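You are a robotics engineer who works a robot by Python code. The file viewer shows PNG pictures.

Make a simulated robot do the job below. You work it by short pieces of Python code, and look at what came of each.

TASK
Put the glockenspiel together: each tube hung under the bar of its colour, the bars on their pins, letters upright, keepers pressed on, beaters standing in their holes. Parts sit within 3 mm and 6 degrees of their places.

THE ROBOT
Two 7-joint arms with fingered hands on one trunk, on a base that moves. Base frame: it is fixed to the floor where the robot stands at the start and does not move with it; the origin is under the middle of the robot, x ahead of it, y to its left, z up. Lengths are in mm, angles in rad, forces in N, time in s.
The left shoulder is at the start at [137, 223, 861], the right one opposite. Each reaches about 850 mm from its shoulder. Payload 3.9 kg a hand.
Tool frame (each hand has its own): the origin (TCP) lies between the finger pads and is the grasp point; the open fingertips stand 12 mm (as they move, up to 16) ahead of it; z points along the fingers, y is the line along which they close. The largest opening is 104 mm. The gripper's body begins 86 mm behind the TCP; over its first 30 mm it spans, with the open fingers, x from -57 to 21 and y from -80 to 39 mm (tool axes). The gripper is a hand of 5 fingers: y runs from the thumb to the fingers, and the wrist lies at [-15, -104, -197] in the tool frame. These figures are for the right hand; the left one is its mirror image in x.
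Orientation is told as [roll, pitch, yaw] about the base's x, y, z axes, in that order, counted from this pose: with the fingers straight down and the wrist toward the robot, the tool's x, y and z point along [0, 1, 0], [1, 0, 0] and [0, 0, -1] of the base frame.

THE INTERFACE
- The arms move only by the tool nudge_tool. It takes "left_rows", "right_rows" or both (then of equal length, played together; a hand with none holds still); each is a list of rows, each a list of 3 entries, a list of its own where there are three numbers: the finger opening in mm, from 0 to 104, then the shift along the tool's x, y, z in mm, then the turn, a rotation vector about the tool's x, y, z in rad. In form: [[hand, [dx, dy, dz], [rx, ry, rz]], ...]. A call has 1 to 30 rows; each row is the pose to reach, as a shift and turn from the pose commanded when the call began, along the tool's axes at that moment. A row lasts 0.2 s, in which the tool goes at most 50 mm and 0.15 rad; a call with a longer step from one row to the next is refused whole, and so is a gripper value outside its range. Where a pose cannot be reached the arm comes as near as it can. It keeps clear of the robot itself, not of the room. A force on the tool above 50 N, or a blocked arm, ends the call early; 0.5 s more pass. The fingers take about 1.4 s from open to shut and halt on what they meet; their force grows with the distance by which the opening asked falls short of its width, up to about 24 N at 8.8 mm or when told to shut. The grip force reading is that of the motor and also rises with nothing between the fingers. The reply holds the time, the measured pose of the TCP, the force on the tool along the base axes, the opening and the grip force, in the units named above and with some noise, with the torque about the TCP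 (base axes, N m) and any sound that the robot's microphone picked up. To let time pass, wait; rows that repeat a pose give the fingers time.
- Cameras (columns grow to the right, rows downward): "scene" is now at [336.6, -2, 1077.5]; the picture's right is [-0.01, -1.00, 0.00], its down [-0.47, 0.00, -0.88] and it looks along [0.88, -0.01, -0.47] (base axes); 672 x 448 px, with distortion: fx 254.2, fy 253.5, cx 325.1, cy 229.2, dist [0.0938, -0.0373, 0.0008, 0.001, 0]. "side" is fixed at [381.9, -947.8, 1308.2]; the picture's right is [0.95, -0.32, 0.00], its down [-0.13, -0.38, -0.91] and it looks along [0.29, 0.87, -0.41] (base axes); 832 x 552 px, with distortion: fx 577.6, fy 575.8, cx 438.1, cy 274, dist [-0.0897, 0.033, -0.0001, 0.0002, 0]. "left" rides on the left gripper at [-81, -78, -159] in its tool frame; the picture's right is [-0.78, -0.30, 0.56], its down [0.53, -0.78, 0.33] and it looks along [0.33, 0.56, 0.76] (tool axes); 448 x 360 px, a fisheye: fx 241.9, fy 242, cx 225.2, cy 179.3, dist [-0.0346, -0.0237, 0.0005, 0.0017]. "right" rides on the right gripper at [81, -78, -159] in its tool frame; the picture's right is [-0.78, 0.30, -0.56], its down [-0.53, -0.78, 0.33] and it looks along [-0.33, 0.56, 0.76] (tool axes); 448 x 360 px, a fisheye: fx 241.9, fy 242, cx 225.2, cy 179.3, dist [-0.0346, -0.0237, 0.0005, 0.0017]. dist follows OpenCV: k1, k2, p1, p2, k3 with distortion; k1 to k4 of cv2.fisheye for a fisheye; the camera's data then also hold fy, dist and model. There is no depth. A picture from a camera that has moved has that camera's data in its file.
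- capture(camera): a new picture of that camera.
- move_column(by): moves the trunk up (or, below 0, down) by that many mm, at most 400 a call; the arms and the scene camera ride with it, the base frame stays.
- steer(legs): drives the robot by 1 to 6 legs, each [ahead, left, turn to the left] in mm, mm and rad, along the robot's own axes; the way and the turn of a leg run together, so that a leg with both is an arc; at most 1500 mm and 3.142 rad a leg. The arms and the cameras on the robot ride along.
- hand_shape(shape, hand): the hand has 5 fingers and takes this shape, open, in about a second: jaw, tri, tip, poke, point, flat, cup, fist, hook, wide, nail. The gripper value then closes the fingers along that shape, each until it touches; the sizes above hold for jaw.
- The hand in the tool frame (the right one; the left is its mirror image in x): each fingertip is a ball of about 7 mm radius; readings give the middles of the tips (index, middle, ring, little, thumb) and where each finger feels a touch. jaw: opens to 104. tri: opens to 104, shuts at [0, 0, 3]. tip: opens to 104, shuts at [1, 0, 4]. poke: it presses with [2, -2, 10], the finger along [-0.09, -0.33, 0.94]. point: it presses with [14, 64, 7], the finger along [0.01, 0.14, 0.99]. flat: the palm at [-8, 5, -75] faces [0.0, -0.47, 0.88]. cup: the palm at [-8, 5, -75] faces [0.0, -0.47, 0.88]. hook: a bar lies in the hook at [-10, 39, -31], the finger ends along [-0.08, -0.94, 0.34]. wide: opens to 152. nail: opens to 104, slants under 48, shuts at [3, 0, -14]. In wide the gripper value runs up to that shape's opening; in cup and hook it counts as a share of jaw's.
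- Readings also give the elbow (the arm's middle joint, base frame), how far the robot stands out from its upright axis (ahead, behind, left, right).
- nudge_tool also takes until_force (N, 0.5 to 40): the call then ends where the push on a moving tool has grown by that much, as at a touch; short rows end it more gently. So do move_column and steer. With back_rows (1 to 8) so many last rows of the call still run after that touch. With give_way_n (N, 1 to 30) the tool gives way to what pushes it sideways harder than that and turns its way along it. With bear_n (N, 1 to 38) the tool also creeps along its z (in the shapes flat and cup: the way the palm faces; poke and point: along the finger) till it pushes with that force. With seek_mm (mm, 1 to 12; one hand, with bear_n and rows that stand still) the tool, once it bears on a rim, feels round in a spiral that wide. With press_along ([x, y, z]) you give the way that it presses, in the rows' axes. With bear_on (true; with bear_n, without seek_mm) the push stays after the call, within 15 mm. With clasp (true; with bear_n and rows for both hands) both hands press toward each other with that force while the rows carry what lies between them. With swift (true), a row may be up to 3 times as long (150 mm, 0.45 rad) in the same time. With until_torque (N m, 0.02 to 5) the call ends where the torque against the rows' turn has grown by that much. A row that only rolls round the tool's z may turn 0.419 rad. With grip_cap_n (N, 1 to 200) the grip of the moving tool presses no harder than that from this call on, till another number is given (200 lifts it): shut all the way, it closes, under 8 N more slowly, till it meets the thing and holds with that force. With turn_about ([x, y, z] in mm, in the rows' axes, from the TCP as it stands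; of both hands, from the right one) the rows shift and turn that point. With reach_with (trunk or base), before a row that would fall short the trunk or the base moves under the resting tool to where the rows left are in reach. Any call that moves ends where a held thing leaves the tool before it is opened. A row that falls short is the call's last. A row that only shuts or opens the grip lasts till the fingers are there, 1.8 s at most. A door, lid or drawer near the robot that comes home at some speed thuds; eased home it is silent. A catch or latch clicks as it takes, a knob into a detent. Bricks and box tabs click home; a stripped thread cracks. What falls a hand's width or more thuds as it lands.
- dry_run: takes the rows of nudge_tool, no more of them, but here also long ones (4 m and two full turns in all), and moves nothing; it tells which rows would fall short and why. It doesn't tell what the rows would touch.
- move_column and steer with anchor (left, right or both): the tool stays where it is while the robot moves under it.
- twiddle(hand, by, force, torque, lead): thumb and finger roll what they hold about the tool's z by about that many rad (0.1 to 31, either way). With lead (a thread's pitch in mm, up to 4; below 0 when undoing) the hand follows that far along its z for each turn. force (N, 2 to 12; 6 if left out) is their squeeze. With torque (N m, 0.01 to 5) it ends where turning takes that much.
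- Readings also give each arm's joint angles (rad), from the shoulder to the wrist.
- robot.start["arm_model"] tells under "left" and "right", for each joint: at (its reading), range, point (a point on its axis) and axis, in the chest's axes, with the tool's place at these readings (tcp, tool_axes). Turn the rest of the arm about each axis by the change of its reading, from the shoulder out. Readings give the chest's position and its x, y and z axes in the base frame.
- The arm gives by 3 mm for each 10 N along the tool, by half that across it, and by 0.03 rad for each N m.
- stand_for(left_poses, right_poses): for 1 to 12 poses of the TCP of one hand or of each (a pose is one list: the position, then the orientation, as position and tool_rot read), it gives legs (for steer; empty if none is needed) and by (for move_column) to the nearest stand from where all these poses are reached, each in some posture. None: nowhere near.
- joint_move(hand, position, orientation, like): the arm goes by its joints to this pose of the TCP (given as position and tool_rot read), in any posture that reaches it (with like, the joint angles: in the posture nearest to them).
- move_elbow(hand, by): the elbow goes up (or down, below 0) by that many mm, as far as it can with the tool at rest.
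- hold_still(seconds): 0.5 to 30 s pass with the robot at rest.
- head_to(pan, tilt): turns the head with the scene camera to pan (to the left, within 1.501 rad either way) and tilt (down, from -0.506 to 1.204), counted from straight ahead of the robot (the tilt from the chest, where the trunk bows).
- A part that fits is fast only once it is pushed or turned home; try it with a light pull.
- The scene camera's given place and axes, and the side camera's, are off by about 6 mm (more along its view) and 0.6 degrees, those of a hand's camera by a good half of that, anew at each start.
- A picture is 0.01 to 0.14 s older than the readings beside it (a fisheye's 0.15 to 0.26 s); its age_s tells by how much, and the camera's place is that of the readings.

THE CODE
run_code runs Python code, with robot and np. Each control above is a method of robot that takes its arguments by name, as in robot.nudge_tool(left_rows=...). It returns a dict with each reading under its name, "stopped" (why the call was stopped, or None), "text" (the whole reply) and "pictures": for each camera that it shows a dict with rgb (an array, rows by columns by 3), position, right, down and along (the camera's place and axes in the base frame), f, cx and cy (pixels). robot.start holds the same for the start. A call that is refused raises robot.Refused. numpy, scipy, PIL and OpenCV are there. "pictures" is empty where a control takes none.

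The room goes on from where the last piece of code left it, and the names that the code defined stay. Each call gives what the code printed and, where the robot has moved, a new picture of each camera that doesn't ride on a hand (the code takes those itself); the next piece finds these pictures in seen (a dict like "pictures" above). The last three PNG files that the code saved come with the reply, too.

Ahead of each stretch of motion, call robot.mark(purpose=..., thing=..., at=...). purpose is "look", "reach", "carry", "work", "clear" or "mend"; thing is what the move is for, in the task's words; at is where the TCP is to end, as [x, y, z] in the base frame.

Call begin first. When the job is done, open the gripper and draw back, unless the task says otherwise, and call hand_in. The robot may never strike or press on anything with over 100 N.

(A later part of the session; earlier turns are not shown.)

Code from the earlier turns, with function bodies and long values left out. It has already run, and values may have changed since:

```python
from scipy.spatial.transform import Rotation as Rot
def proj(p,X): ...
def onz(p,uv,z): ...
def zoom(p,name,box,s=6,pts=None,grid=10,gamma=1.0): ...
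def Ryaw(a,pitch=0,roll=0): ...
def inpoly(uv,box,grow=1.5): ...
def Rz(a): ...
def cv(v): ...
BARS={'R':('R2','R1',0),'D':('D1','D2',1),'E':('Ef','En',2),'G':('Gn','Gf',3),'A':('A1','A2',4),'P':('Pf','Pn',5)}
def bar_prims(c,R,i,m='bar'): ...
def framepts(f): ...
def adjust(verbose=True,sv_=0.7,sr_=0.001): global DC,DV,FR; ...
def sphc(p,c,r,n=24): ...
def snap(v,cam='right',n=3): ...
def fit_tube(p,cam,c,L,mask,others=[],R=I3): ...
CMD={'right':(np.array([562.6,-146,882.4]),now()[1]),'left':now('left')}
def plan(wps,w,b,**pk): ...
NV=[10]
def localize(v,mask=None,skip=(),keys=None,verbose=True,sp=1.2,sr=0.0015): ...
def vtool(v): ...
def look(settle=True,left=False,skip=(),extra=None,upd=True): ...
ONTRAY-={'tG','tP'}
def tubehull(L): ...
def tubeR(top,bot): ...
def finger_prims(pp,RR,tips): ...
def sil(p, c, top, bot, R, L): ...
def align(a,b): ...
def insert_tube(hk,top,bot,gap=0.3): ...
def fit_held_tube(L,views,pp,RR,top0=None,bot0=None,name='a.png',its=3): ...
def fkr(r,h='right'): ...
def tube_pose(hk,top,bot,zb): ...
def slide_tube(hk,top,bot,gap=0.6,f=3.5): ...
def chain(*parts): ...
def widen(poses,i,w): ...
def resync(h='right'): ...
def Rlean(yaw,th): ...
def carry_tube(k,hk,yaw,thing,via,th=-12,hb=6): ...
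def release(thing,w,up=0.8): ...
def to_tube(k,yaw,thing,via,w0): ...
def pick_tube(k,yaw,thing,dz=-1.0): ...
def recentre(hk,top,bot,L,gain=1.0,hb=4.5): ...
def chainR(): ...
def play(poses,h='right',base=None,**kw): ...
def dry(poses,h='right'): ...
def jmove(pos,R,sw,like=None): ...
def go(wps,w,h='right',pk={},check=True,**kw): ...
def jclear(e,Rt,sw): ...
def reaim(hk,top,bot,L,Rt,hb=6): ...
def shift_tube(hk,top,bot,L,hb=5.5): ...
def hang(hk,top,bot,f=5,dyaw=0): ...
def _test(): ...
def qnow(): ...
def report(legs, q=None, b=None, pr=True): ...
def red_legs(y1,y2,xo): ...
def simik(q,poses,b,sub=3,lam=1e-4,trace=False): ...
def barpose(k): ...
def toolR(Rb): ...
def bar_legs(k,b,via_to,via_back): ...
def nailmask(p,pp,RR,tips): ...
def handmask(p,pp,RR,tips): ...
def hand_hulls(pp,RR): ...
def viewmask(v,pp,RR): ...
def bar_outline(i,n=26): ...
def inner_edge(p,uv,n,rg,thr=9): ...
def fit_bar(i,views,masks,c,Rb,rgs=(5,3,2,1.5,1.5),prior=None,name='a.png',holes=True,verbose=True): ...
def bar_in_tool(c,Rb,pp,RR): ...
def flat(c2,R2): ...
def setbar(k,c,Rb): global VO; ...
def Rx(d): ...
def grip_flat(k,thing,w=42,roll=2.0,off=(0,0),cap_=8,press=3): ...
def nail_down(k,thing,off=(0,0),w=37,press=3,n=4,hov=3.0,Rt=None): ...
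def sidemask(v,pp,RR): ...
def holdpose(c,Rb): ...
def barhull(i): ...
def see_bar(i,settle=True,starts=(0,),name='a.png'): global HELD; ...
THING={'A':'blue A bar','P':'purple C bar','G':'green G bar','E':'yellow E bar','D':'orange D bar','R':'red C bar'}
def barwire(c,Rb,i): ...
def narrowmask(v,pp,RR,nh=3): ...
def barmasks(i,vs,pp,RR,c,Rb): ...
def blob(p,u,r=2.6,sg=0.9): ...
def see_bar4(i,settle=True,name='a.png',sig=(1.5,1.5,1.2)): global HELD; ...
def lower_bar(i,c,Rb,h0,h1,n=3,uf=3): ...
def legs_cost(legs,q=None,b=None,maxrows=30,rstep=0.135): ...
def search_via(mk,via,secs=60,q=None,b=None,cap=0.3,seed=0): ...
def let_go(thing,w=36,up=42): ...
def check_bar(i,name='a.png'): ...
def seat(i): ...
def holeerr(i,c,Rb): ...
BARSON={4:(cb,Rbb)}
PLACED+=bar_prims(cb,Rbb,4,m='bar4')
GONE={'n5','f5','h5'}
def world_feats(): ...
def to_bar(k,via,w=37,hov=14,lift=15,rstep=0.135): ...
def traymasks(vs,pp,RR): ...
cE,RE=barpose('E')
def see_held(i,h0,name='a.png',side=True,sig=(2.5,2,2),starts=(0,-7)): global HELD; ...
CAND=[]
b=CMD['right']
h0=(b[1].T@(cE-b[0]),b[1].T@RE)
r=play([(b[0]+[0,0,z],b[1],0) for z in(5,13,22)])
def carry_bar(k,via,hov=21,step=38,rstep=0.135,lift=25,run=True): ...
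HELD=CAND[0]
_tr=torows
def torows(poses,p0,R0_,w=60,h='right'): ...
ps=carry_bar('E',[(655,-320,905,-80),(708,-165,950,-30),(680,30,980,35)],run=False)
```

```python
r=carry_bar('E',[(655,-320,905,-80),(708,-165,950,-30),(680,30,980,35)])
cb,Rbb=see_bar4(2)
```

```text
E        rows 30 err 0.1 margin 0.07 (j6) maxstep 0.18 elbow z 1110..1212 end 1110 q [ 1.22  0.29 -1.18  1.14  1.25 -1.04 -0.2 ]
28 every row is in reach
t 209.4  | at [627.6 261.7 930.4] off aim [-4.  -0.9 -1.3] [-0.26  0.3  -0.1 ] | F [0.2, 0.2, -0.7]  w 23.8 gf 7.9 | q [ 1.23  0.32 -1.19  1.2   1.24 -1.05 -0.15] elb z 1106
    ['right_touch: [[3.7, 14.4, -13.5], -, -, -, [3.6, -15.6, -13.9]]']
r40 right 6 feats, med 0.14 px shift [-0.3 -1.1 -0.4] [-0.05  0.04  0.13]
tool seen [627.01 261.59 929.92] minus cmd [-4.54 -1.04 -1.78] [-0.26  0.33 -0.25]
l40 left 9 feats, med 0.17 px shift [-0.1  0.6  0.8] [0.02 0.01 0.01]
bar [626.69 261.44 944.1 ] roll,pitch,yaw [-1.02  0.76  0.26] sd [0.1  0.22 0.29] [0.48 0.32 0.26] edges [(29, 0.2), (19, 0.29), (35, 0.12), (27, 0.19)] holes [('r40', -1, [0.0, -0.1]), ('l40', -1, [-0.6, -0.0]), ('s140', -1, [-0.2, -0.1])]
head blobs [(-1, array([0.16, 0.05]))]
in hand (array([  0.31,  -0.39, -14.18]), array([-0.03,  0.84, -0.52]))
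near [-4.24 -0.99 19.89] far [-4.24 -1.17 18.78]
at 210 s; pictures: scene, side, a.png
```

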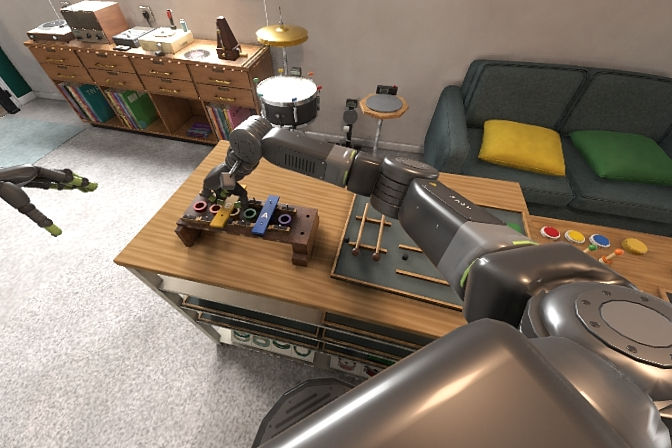

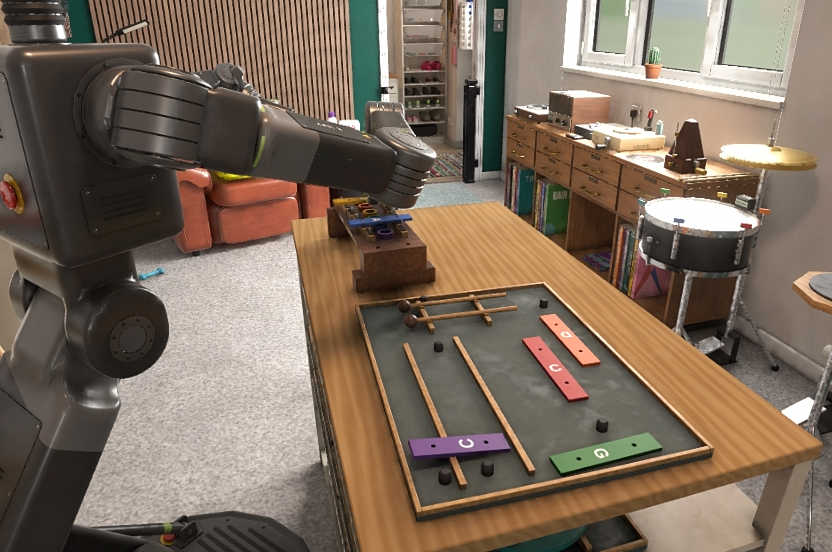

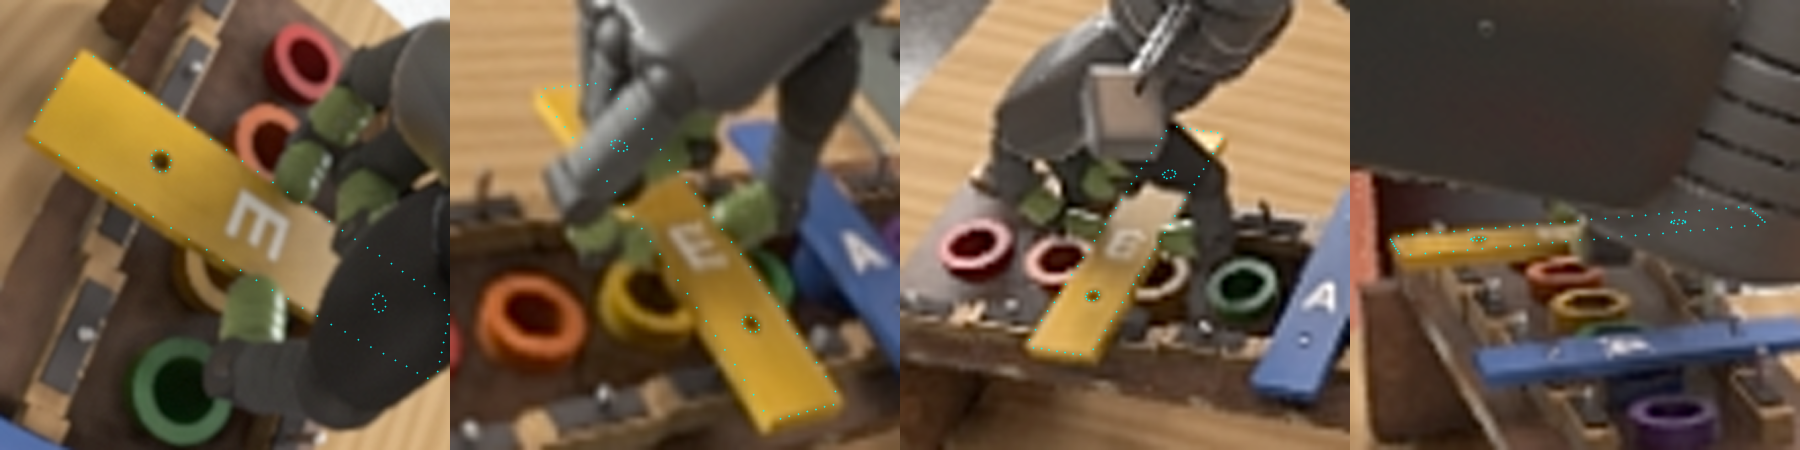

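```python
def align_bar(i,c,Rb,hov=17.5,rot=False):
    e=holeerr(i,c,Rb); m=(e[0]+e[1])/2; b=CMD['right']
    if rot: s,Rs=seat(i); a,Rt=holdpose(s+[0,0,hov],Rs)
    else: a,Rt=b[0]-[m[0],m[1],e[1][2]-hov],b[1]
    return play([(a,Rt,0)])
align_bar(2,cb,Rbb); cb,Rbb=see_bar4(2)
```

```text
near [-4.24 -0.99 19.89] far [-4.24 -1.17 18.78]
t 210.4  | at [633.8 263.9 929.8] off aim [2.5 1.2 1.2] [0.01 0.11 0.18] | F [0.6, 0.1, -0.5]  w 23.8 gf 7.8 | q [ 1.23  0.31 -1.18  1.17  1.25 -1.05 -0.18] elb z 1107
    ['right_touch: [[2.2, 14.1, -14.2], -, -, -, [3.2, -15.8, -14.0]]']
r41 right 5 feats, med 0.06 px shift [-0.4 -0.5 -0.2] [-0.02  0.04  0.09]
tool seen [632.25 263.09 929.28] minus cmd [1.   0.43 0.64] [0.09 0.11 0.11]
l41 left 9 feats, med 0.13 px shift [0.1 0.5 0.7] [0.02 0.01 0.01]
bar [632.03 262.96 943.2 ] roll,pitch,yaw [-1.25  1.11  0.37] sd [0.09 0.22 0.3 ] [0.5  0.32 0.25] edges [(28, 0.15), (26, 0.2), (32, 0.2), (27, 0.2)] holes [('r41', -1, [0.0, -0.1]), ('l41', -1, [-0.3, -0.1]), ('s141', -1, [-0.1, -0.2]), ('s141', 1, [2.2, -1.7]), ('d141', -1, [-0.5, -0.3])]
head blobs [(-1, array([0.17, 0.12]))]
in hand (array([  0.23,  -0.35, -13.91]), array([-0.35,  1.08, -0.51]))
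near [ 1.08  0.43 19.24] far [ 1.07  0.41 17.62]
at 211 s; pictures: scene, side, a.png
```

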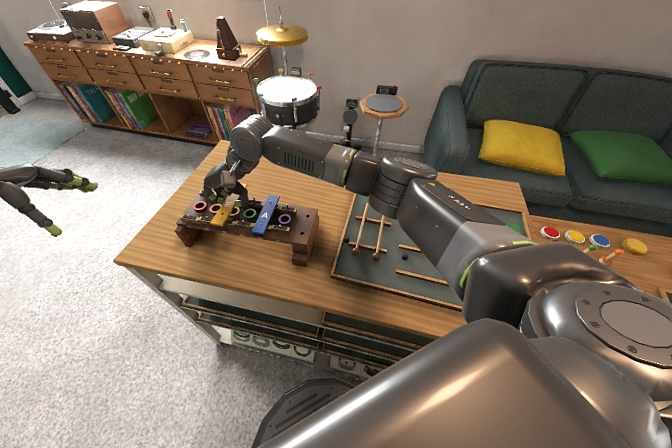

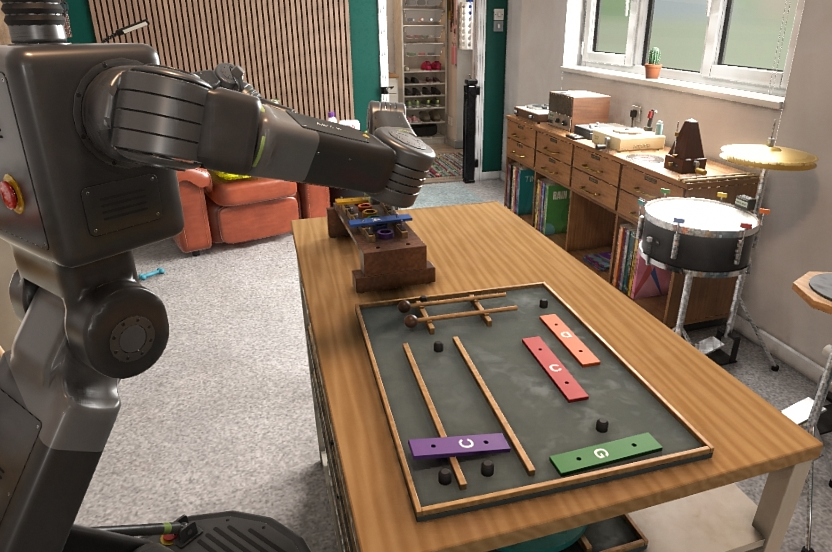

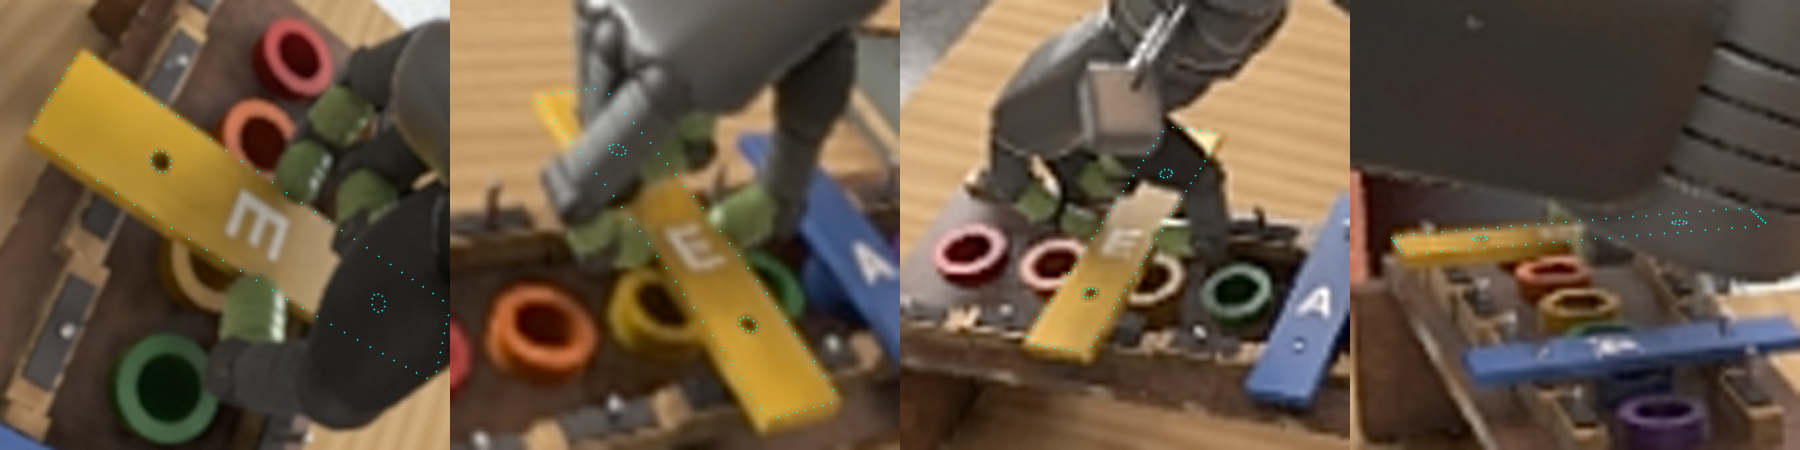

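```python
def lower_bar(i,c,Rb,h1=0,uf=3,bias=(0,0)):
    e=holeerr(i,c,Rb); m=(e[0]+e[1])/2; b=CMD['right']; a=b[0]-[m[0]-bias[0],m[1]-bias[1],0]
    zs=np.linspace(m[2]-0.5,h1,5)
    return play([(a+[0,0,z-m[2]],b[1],0) for z in zs],until_force=uf)
lower_bar(2,cb,Rbb,h1=0.3,bias=(-0.3,-0.1)); cb,Rbb=see_bar4(2)
```

```text
near [ 1.08  0.43 19.24] far [ 1.07  0.41 17.62]
t 212.3  | at [631.7 262.4 912. ] off aim [ 0.8 -0.2  0.9] [-0.02 -0.09  0.02] | F [-1.0, 0.1, -0.9]  w 23.8 gf 8.2 | q [ 1.2   0.31 -1.19  1.16  1.24 -1.02 -0.18] elb z 1101
    ['right_touch: [[2.9, 14.0, -13.9], -, -, -, [2.7, -16.1, -13.8]]']
r42 right 5 feats, med 0.13 px shift [-0.6 -1.   0.5] [-0.06  0.04  0.08]
tool seen [630.66 261.39 911.67] minus cmd [-0.21 -1.18  0.52] [-0.03 -0.08 -0.08]
l42 left 9 feats, med 0.10 px shift [0.5 0.4 0.3] [-0.01  0.01 -0.04]
bar [630.55 261.5  925.57] roll,pitch,yaw [-0.48  0.74  0.31] sd [0.1  0.22 0.28] [0.45 0.3  0.25] edges [(29, 0.11), (23, 0.2), (36, 0.29), (27, 0.1)] holes [('r42', -1, [0.1, -0.2]), ('l42', -1, [-0.3, 0.1]), ('d142', -1, [2.4, -2.5])]
head blobs [(-1, array([ 0.8, -0.4])), (1, array([-0.4 , -0.63]))]
in hand (array([  0.09,  -0.11, -13.9 ]), array([ 0.45,  0.8 , -0.5 ]))
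near [-0.37 -0.91  1.34] far [-0.37 -1.03  0.26]
at 213 s; pictures: scene, side, a.png
```

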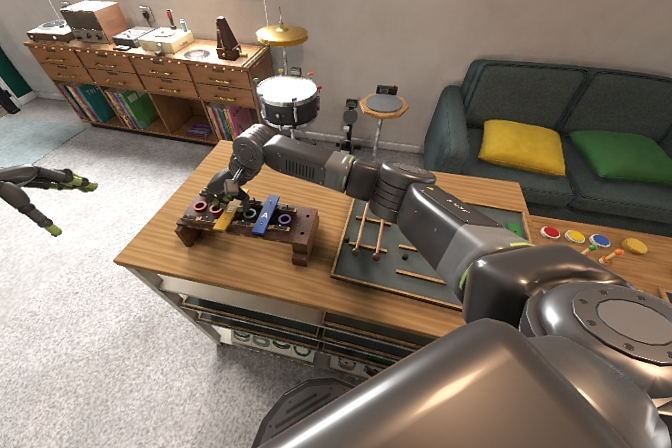

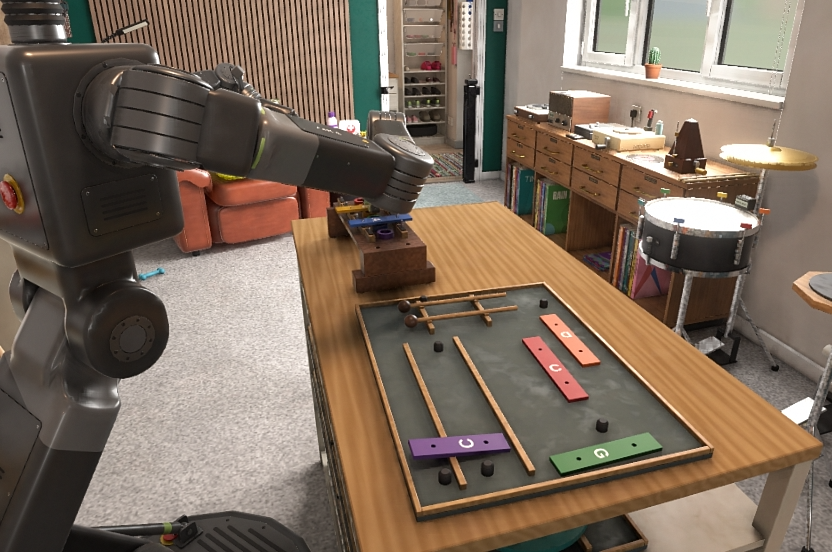

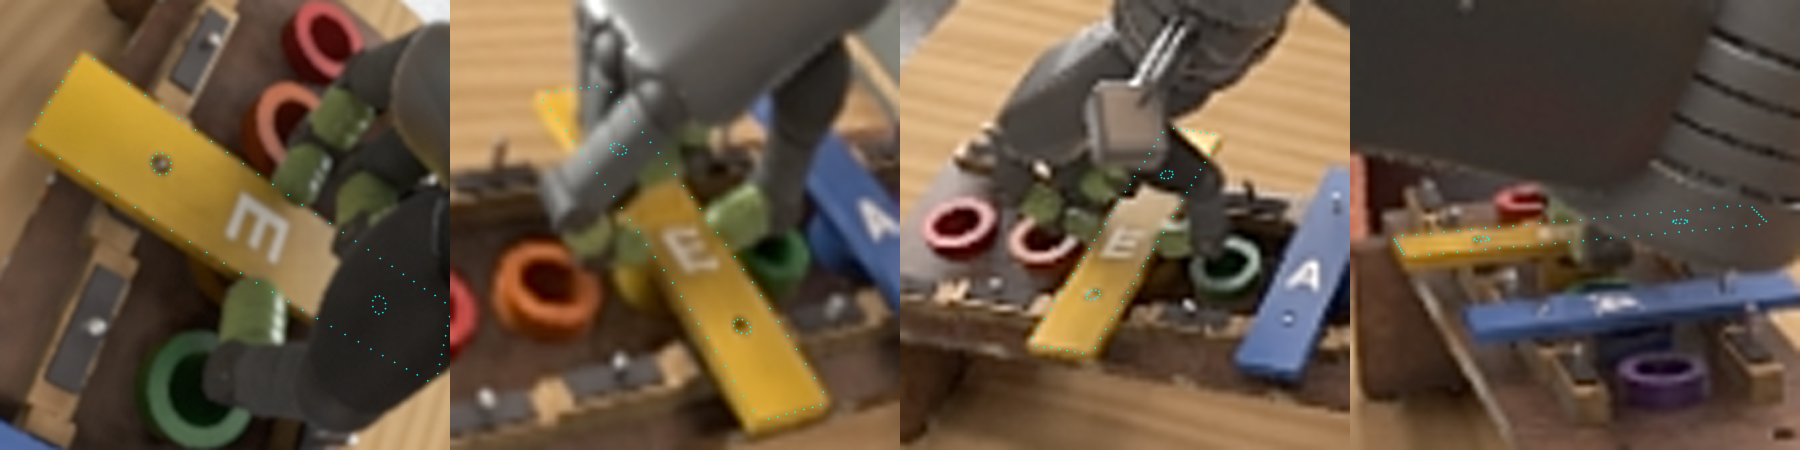

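```python
r=let_go(THING['E'])
def done_bar(i):
    global PLACED
    GONE.update({'n%d'%(i+1),'f%d'%(i+1),'h%d'%(i+1)}); PLACED+=bar_prims(*seat(i),i,m='bar%d'%i)
    c,Rb=check_bar(i); BARSON[i]=(c,Rb); return c,Rb
done_bar(2)
snap('d43','side',n=5); localize('d43',viewmask('d43',*CMD['right'])); p=cv('d43')[1]
cP,RP=barpose('P'); zoom(p,'b.png',(400,410,540,500),9)
for u in [(449.5,457),(455.3,456.5),(440.5,436.5),(446.5,436.3),(459.5,484),(466.5,483.5)]: print(u,onz(p,u,836.8).round(1))
```

```text
t 215.1  | at [631.4 261.9 953.3] off aim [ 0.7  0.5 -0.4] [-0.02 -0.    0.1 ] | F [0.1, 0.0, -0.1]  w 36.5 gf 0.2 | q [ 1.26  0.32 -1.18  1.2   1.26 -1.08 -0.15] elb z 1120
r43 right 6 feats, med 0.19 px shift [-0.8 -0.8  1.2] [-0.03  0.06  0.24]
tool seen [630.67 260.88 953.82] minus cmd [ 0.01 -0.51  0.15] [ 0.06  0.09 -0.09]
l43 left 10 feats, med 0.12 px shift [0.1 0.4 0.2] [ 0.02 -0.02 -0.07]
bar [630.64 261.44 924.72] roll,pitch,yaw [ 2.25  0.05 -0.2 ] sd [0.15 0.15 0.26] [0.66 0.35 0.19] edges [(41, 0.11), (32, 0.19)] holes []
near [-0.23 -0.37 -0.  ] far [-0.22 -1.23 -0.08]
d43 side 22 feats, med 0.11 px shift [-0.2  0.2 -0.4] [0.02 0.03 0.01]
(449.5, 457) [[ 562.9 -454.3  836.8]]
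(455.3, 456.5) [[ 569.6 -455.7  836.8]]
(440.5, 436.5) [[ 564.8 -416.3  836.8]]
(446.5, 436.3) [[ 571.9 -418.3  836.8]]
(459.5, 484) [[ 558.8 -498.7  836.8]]
(466.5, 483.5) [[ 566.3 -500.5  836.8]]
at 216 s; pictures: scene, side, a.png, b.png
```

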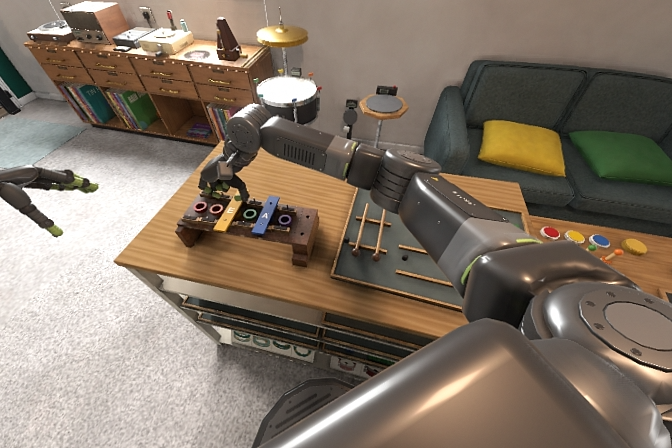

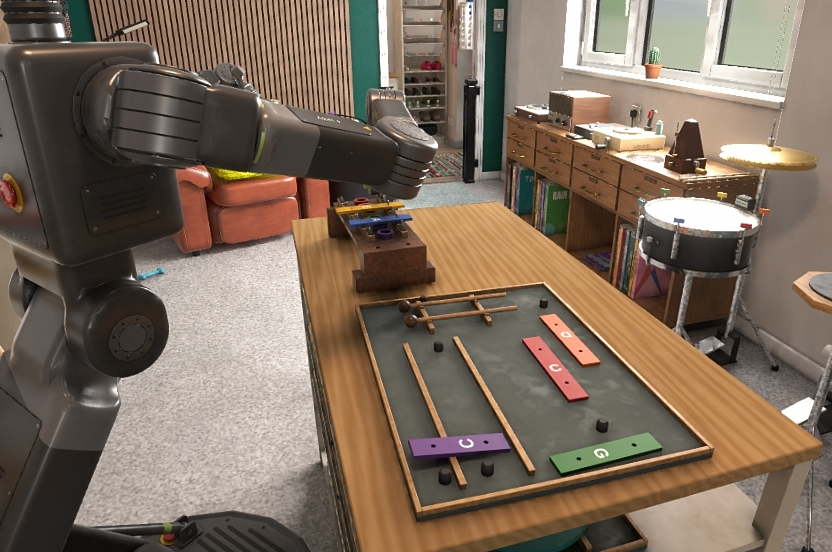

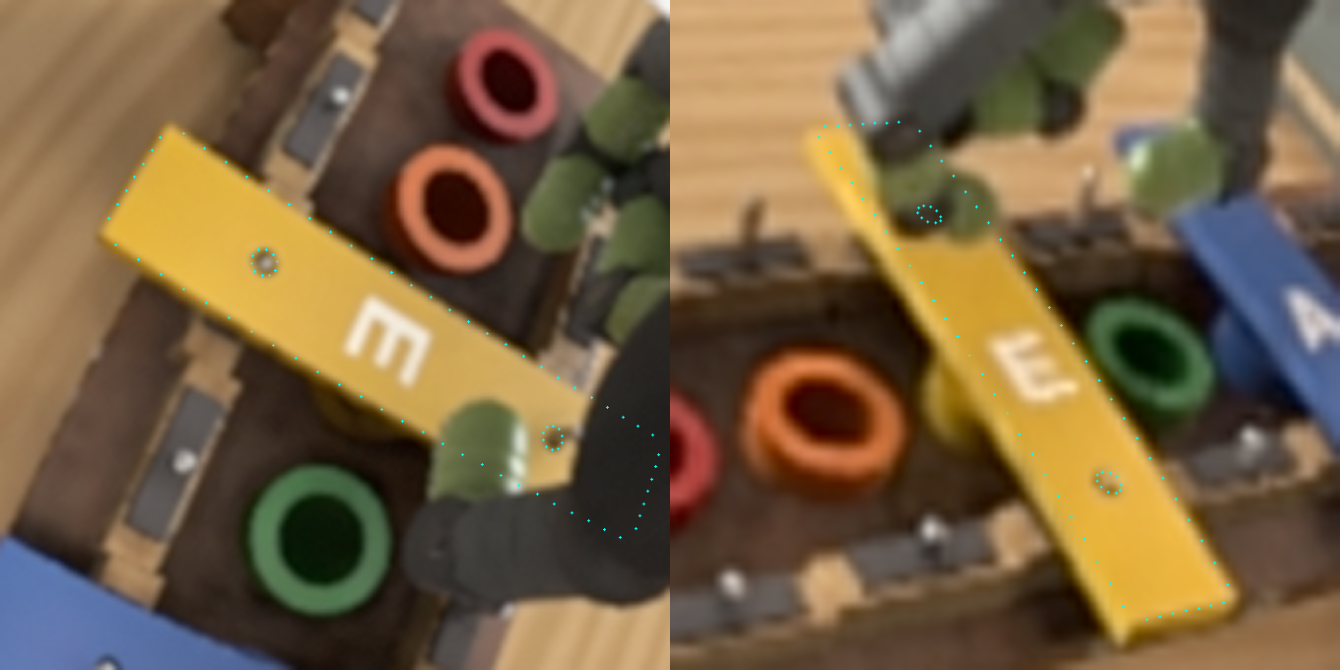

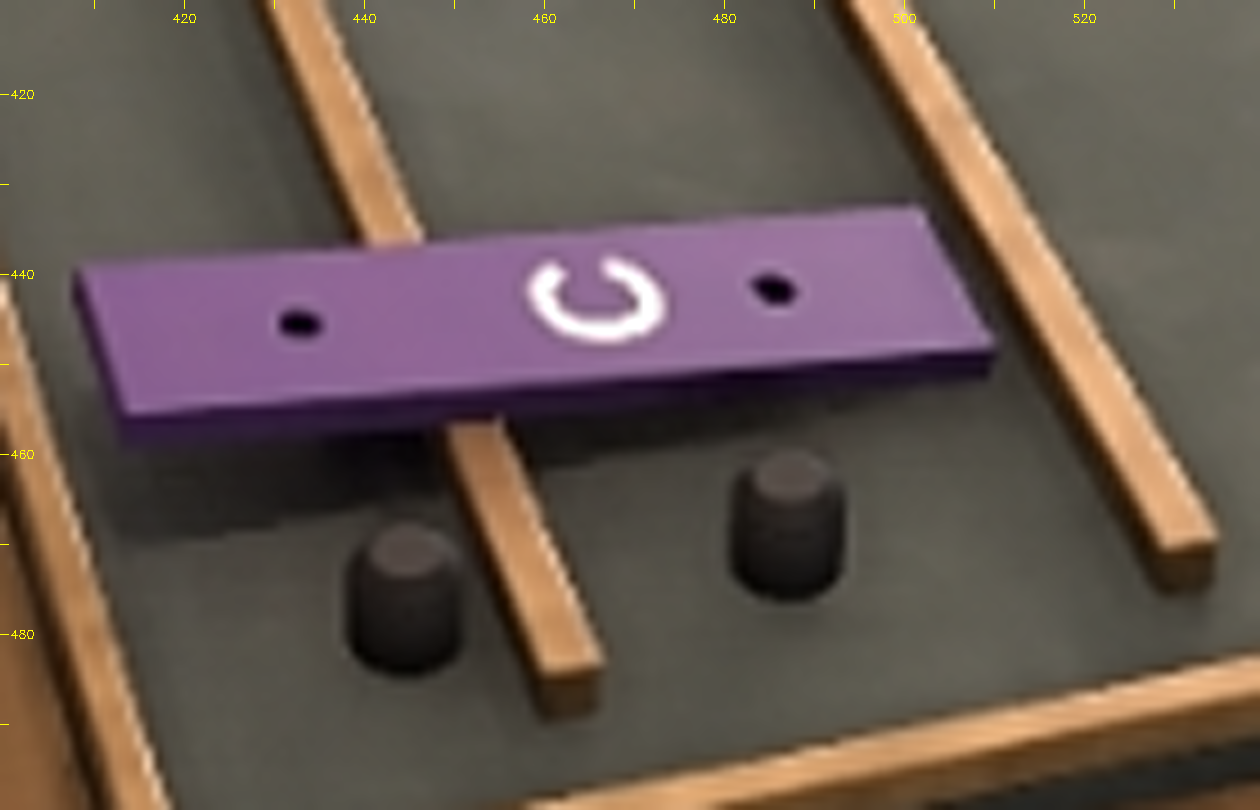

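```python
ps=to_bar('P',[(680,20,975,30),(695,-200,935,-35),(635,-380,900,-83)],w=36,hov=7)
d=dry(ps); assert d.startswith('every'),d
cP,RP=barpose('P'); robot.mark(purpose='reach',thing=THING['P'],at=(cP-[0,0,14]).round(1).tolist())
r=play(ps)
def see_tray_bar(k,prior=None):
    v=look(); pp,RR=vtool(v); nm='d%d'%(100+NV[0]); snap(nm,'side'); localize(nm,viewmask(nm,pp,RR)); c,Rb=barpose(k)
    c2,R2=fit_bar(BARS[k][2],[v,nm],traymasks([v,nm],pp,RR),c,Rb,rgs=(3,2,1.5),prior=prior); print('moved',(c2-c).round(2)); return c2,R2
c2,R2=see_tray_bar('P')
```

```text
P        rows 30 err 0.1 margin 0.16 (j6) maxstep 0.19 elbow z 1121..1267 end 1252 q [ 0.57  1.75 -1.33  2.08  1.16 -1.48  2.76]
28 every row is in reach
t 222.4  | at [ 581.3 -439.1  847.6] off aim [0.5 1.1 0.2] [ 0.11 -0.11  0.24] | F [0.4, 0.8, -1.1]  w 36.5 gf 0.1 | q [ 0.56  1.78 -1.32  2.1   1.17 -1.48  2.76] elb z 1253
r44 right 5 feats, med 0.21 px shift [1.6 0.4 0.1] [ 0.04 -0.04  0.04]
tool seen [ 583.63 -437.92  847.9 ] minus cmd [2.83 2.22 0.46] [ 0.11 -0.18  0.27]
d144 side 13 feats, med 0.12 px shift [-0.2 -0.1 -0.2] [ 0.01  0.01 -0.01]
bar [ 580.65 -440.21  840.44] roll,pitch,yaw [  0.38  -7.71 176.42] sd [0.09 0.1  0.12] [0.46 0.16 0.15] edges [(35, 0.12), (37, 0.1)] holes [('r44', -1, [0.0, 0.1]), ('d144', 1, [-0.1, 0.0])]
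moved [-0.15 -0.07  0.  ]
at 223 s; pictures: scene, side, a.png
```

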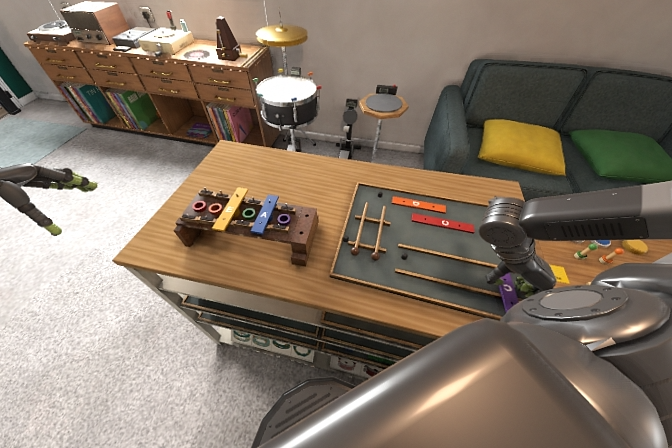

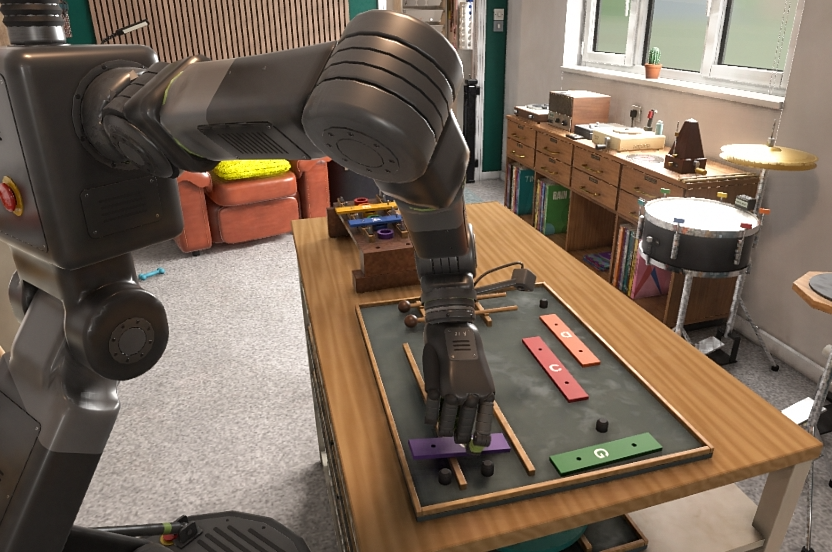

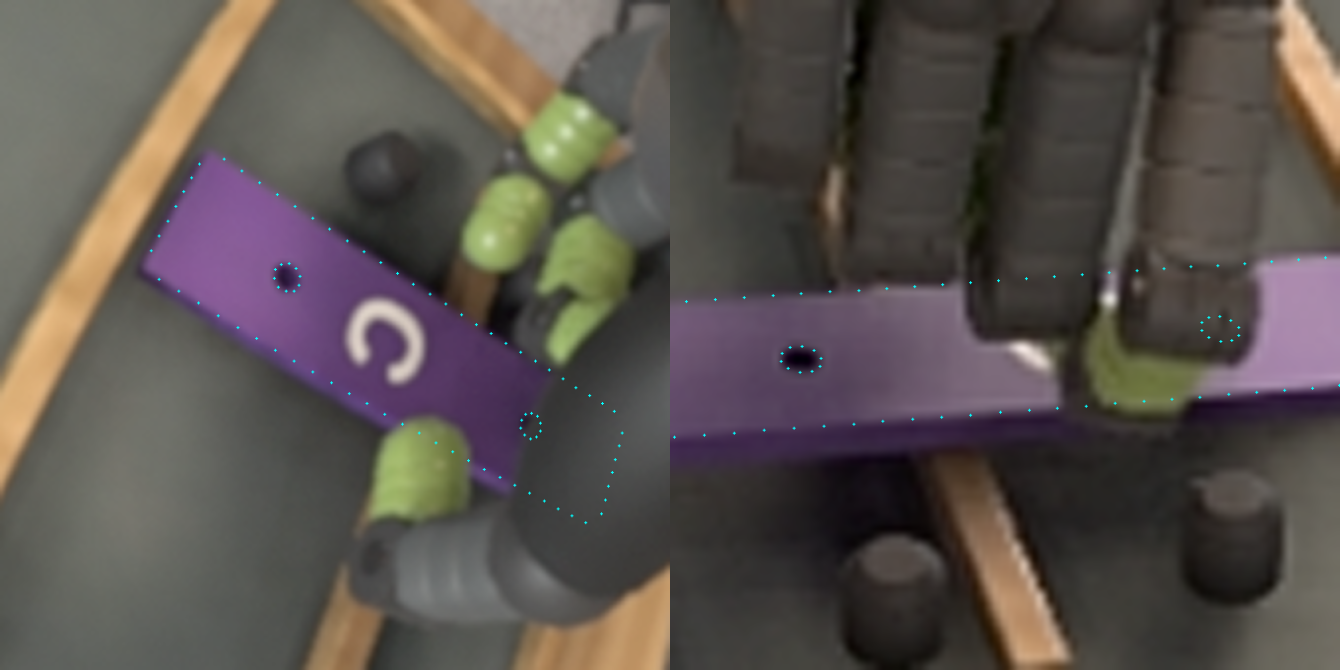

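```python
setbar('P',c2,R2); cP,RP=barpose('P'); Rt=toolR(RP); b=CMD['right']
a_=cP-Rt@[2.0,-0.6,-13.6]; H_=b[0][2]-a_[2]
play([(a_+[0,0,H_*t],Rt,36) for t in(0.65,0.25,0)],until_force=3)
v=look(); print('tool minus goal',(vtool(v)[0]-a_).round(2))
p=cv(v)[1]; zoom(p,'a.png',(130,110,330,290),5)
```

```text
t 224.5  | at [ 575.7 -441.5  825.5] off aim [-1.1 -1.  -1.7] [ 0.12 -0.28 -0.22] | F [-0.2, 0.5, 0.2]  w 36.5 gf 0.1 | q [ 0.54  1.74 -1.35  2.08  1.14 -1.44  2.8 ] elb z 1244
r45 right 5 feats, med 0.11 px shift [1.8 0.6 1.4] [ 0.04 -0.03  0.06]
tool seen [ 577.47 -440.05  825.99] minus cmd [ 0.66  0.52 -1.24] [ 0.07 -0.31 -0.23]
tool minus goal [ 0.66  0.52 -1.24]
at 225 s; pictures: scene, side, a.png
```

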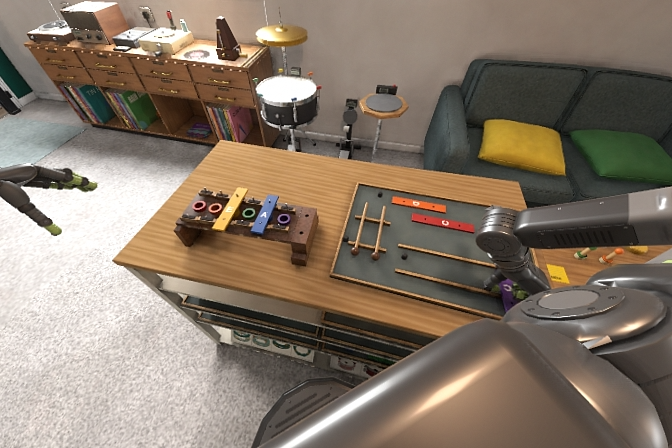

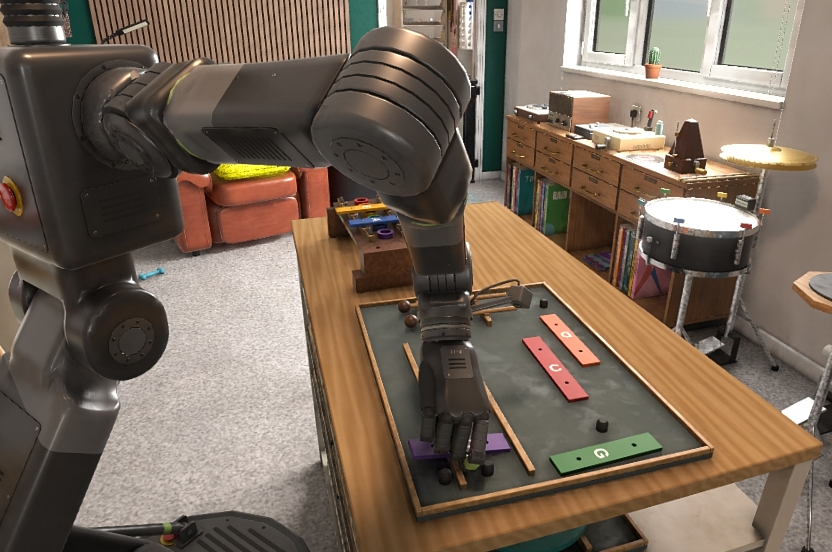

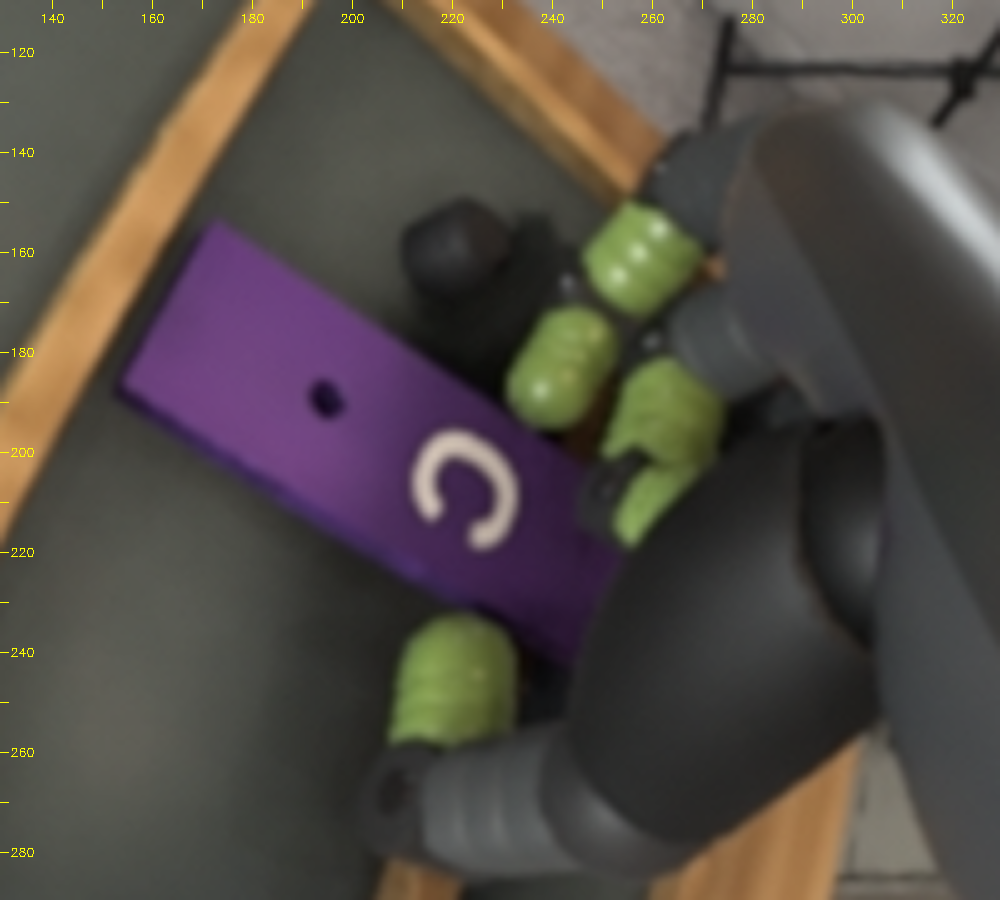

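```python
def pinch_lift(k,bear=None,zs=(5,13,22)):
    c,Rb=barpose(k); b=CMD['right']; h0=(b[1].T@(c-b[0]),b[1].T@Rb); i=BARS[k][2]
    r=play([(b[0],b[1],0)]*3,grip_cap_n=8,**({'bear_n':bear} if bear else {})); print(r['right_fingertips'])
    assert r['right_grip_width']>18, 'missed'
    ONTRAY.discard(k); robot.mark(purpose='carry',thing=THING[k],at=(seat(i)[0]-[0,0,13]).round(1).tolist()); b=CMD['right']
    r=play([(b[0]+[0,0,z],b[1],0) for z in zs]); print(r['right_fingertips']); return h0
h0=pinch_lift('P'); see_held(5,h0,starts=(0,))
```

```text
t 226.7  | at [ 575.7 -441.6  825.7] off aim [-1.8 -1.5 -0.3] [0.04 0.06 0.  ] | F [-0.7, -0.3, 0.1] [0.1, -0.16, 0.18] w 24.5 gf 7.7 | q [ 0.54  1.74 -1.35  2.08  1.14 -1.44  2.8 ] elb z 1244
    ['right_touch: [[3.0, 15.2, -14.3], -, -, -, [2.7, -15.1, -15.4]]']
[[2.8, 19.3, -14.2], [-8.0, -2.7, -56.2], [-25.4, -7.1, -62.7], [-36.1, -8.1, -69.0], [2.8, -21.0, -14.8]]
t 227.7  | at [ 576.  -440.4  848.4] off aim [-1.4 -0.3  0.4] [ 0.13 -0.01 -0.03] | F [-0.2, 0.6, -0.4]  w 24.4 gf 8.2 | q [ 0.56  1.79 -1.32  2.12  1.17 -1.46  2.78] elb z 1260
    ['right_touch: [[1.8, 14.2, -14.0], -, -, -, [3.0, -14.8, -14.7]]']
[[2.3, 18.8, -14.0], [-9.3, -1.6, -59.2], [-26.1, -5.6, -65.3], [-36.8, -4.9, -70.3], [2.8, -21.0, -14.8]]
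r46 right 3 feats, med 0.09 px shift [1.4 0.4 2. ] [ 0.06 -0.01 -0.03]
tool seen [ 578.01 -439.46  849.58] minus cmd [0.54 0.59 1.59] [0.11 0.01 0.04]
bar [ 581.9  -440.89  862.43] roll,pitch,yaw [  0.96  -8.49 176.51] sd [0.12 0.22 0.22] [0.62 0.25 0.31] edges [(23, 0.2), (27, 0.19)] holes [('r46', -1, [-0.4, -1.0])]
in hand (array([  2.28,   1.12, -13.26]), array([ 1.2 , -1.08,  0.24]))
at 228 s; pictures: scene, side, a.png
```

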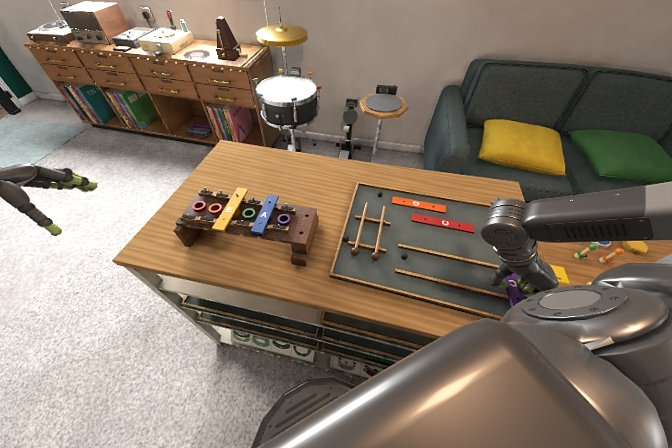

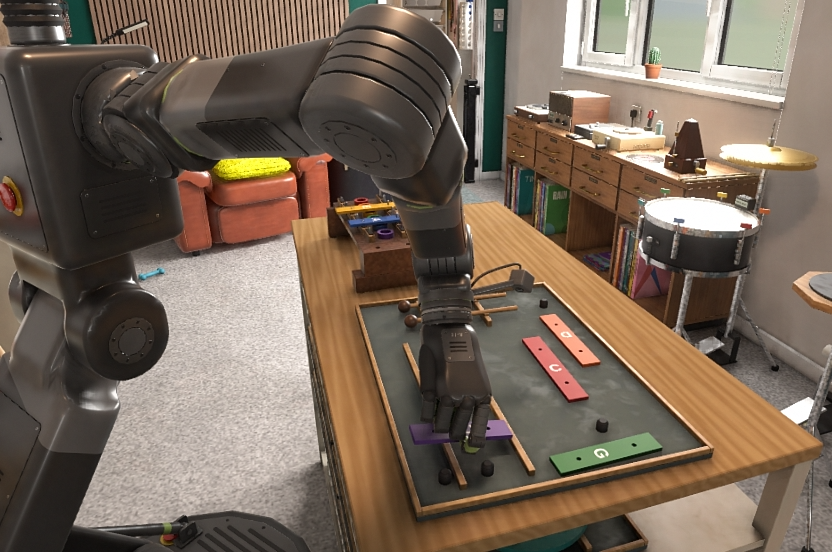

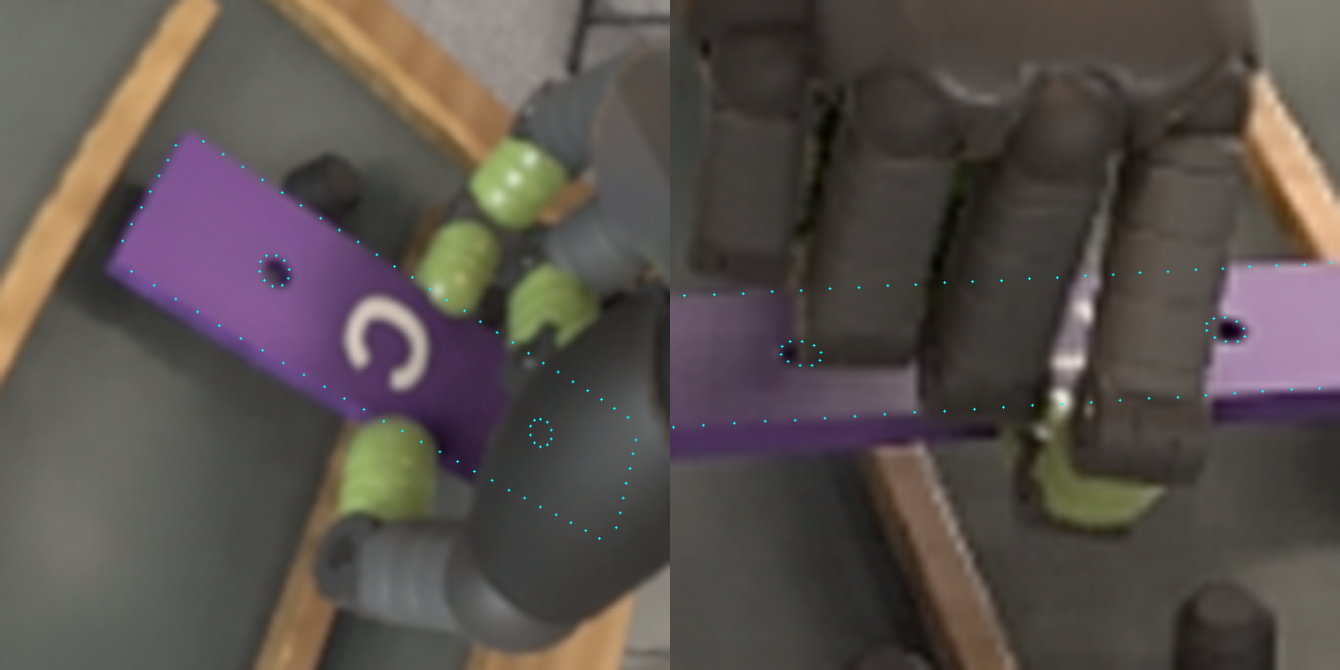

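```python
HELD=(np.array([1.8,0.1,-14.2]),HELD[1])
r=carry_bar('P',[(640,-380,915,-80),(700,-200,950,-30),(680,-40,980,35)],hov=22)
cb,Rbb=see_bar4(5)
```

```text
P        rows 30 err 0.1 margin 0.22 (j6) maxstep 0.15 elbow z 1098..1268 end 1098 q [ 1.07  0.72 -1.1   1.64  1.29 -1.08 -0.11]
29 every row is in reach
t 235.1  | at [630.7 119.9 932.2] off aim [-2.6 -1.  -0.3] [-0.24  0.06 -0.16] | F [0.3, 0.5, 0.0]  w 24.0 gf 8.0 | q [ 1.08  0.73 -1.1   1.68  1.27 -1.1  -0.08] elb z 1098
    ['right_touch: [[2.2, 14.3, -14.2], -, -, -, [3.3, -14.7, -14.6]]']
r47 right 10 feats, med 0.24 px shift [-0.7 -0.4 -0.3] [-0.09  0.02  0.13]
tool seen [630.61 119.54 931.03] minus cmd [-2.73 -1.37 -1.52] [-0.27  0.1  -0.33]
l47 left 9 feats, med 0.12 px shift [-0.8  0.5 -0. ] [ 0.   -0.01  0.02]
bar [628.93 120.3  945.7 ] roll,pitch,yaw [-3.9   0.97  1.14] sd [0.13 0.3  0.43] [0.49 0.56 0.45] edges [(27, 0.19), (20, 0.15), (24, 0.2), (25, 0.19)] holes [('r47', -1, [0.2, -0.1]), ('l47', -1, [0.0, -0.0]), ('s147', -1, [0.1, 0.2]), ('d147', -1, [0.5, 0.6])]
head blobs [(-1, array([-0.07, -0.32]))]
in hand (array([  1.99,   0.38, -14.65]), array([-2.45, -0.24,  1.35]))
near [-2.95 -1.78 21.51] far [-2.97 -0.9  20.38]
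at 236 s; pictures: scene, side, a.png
```

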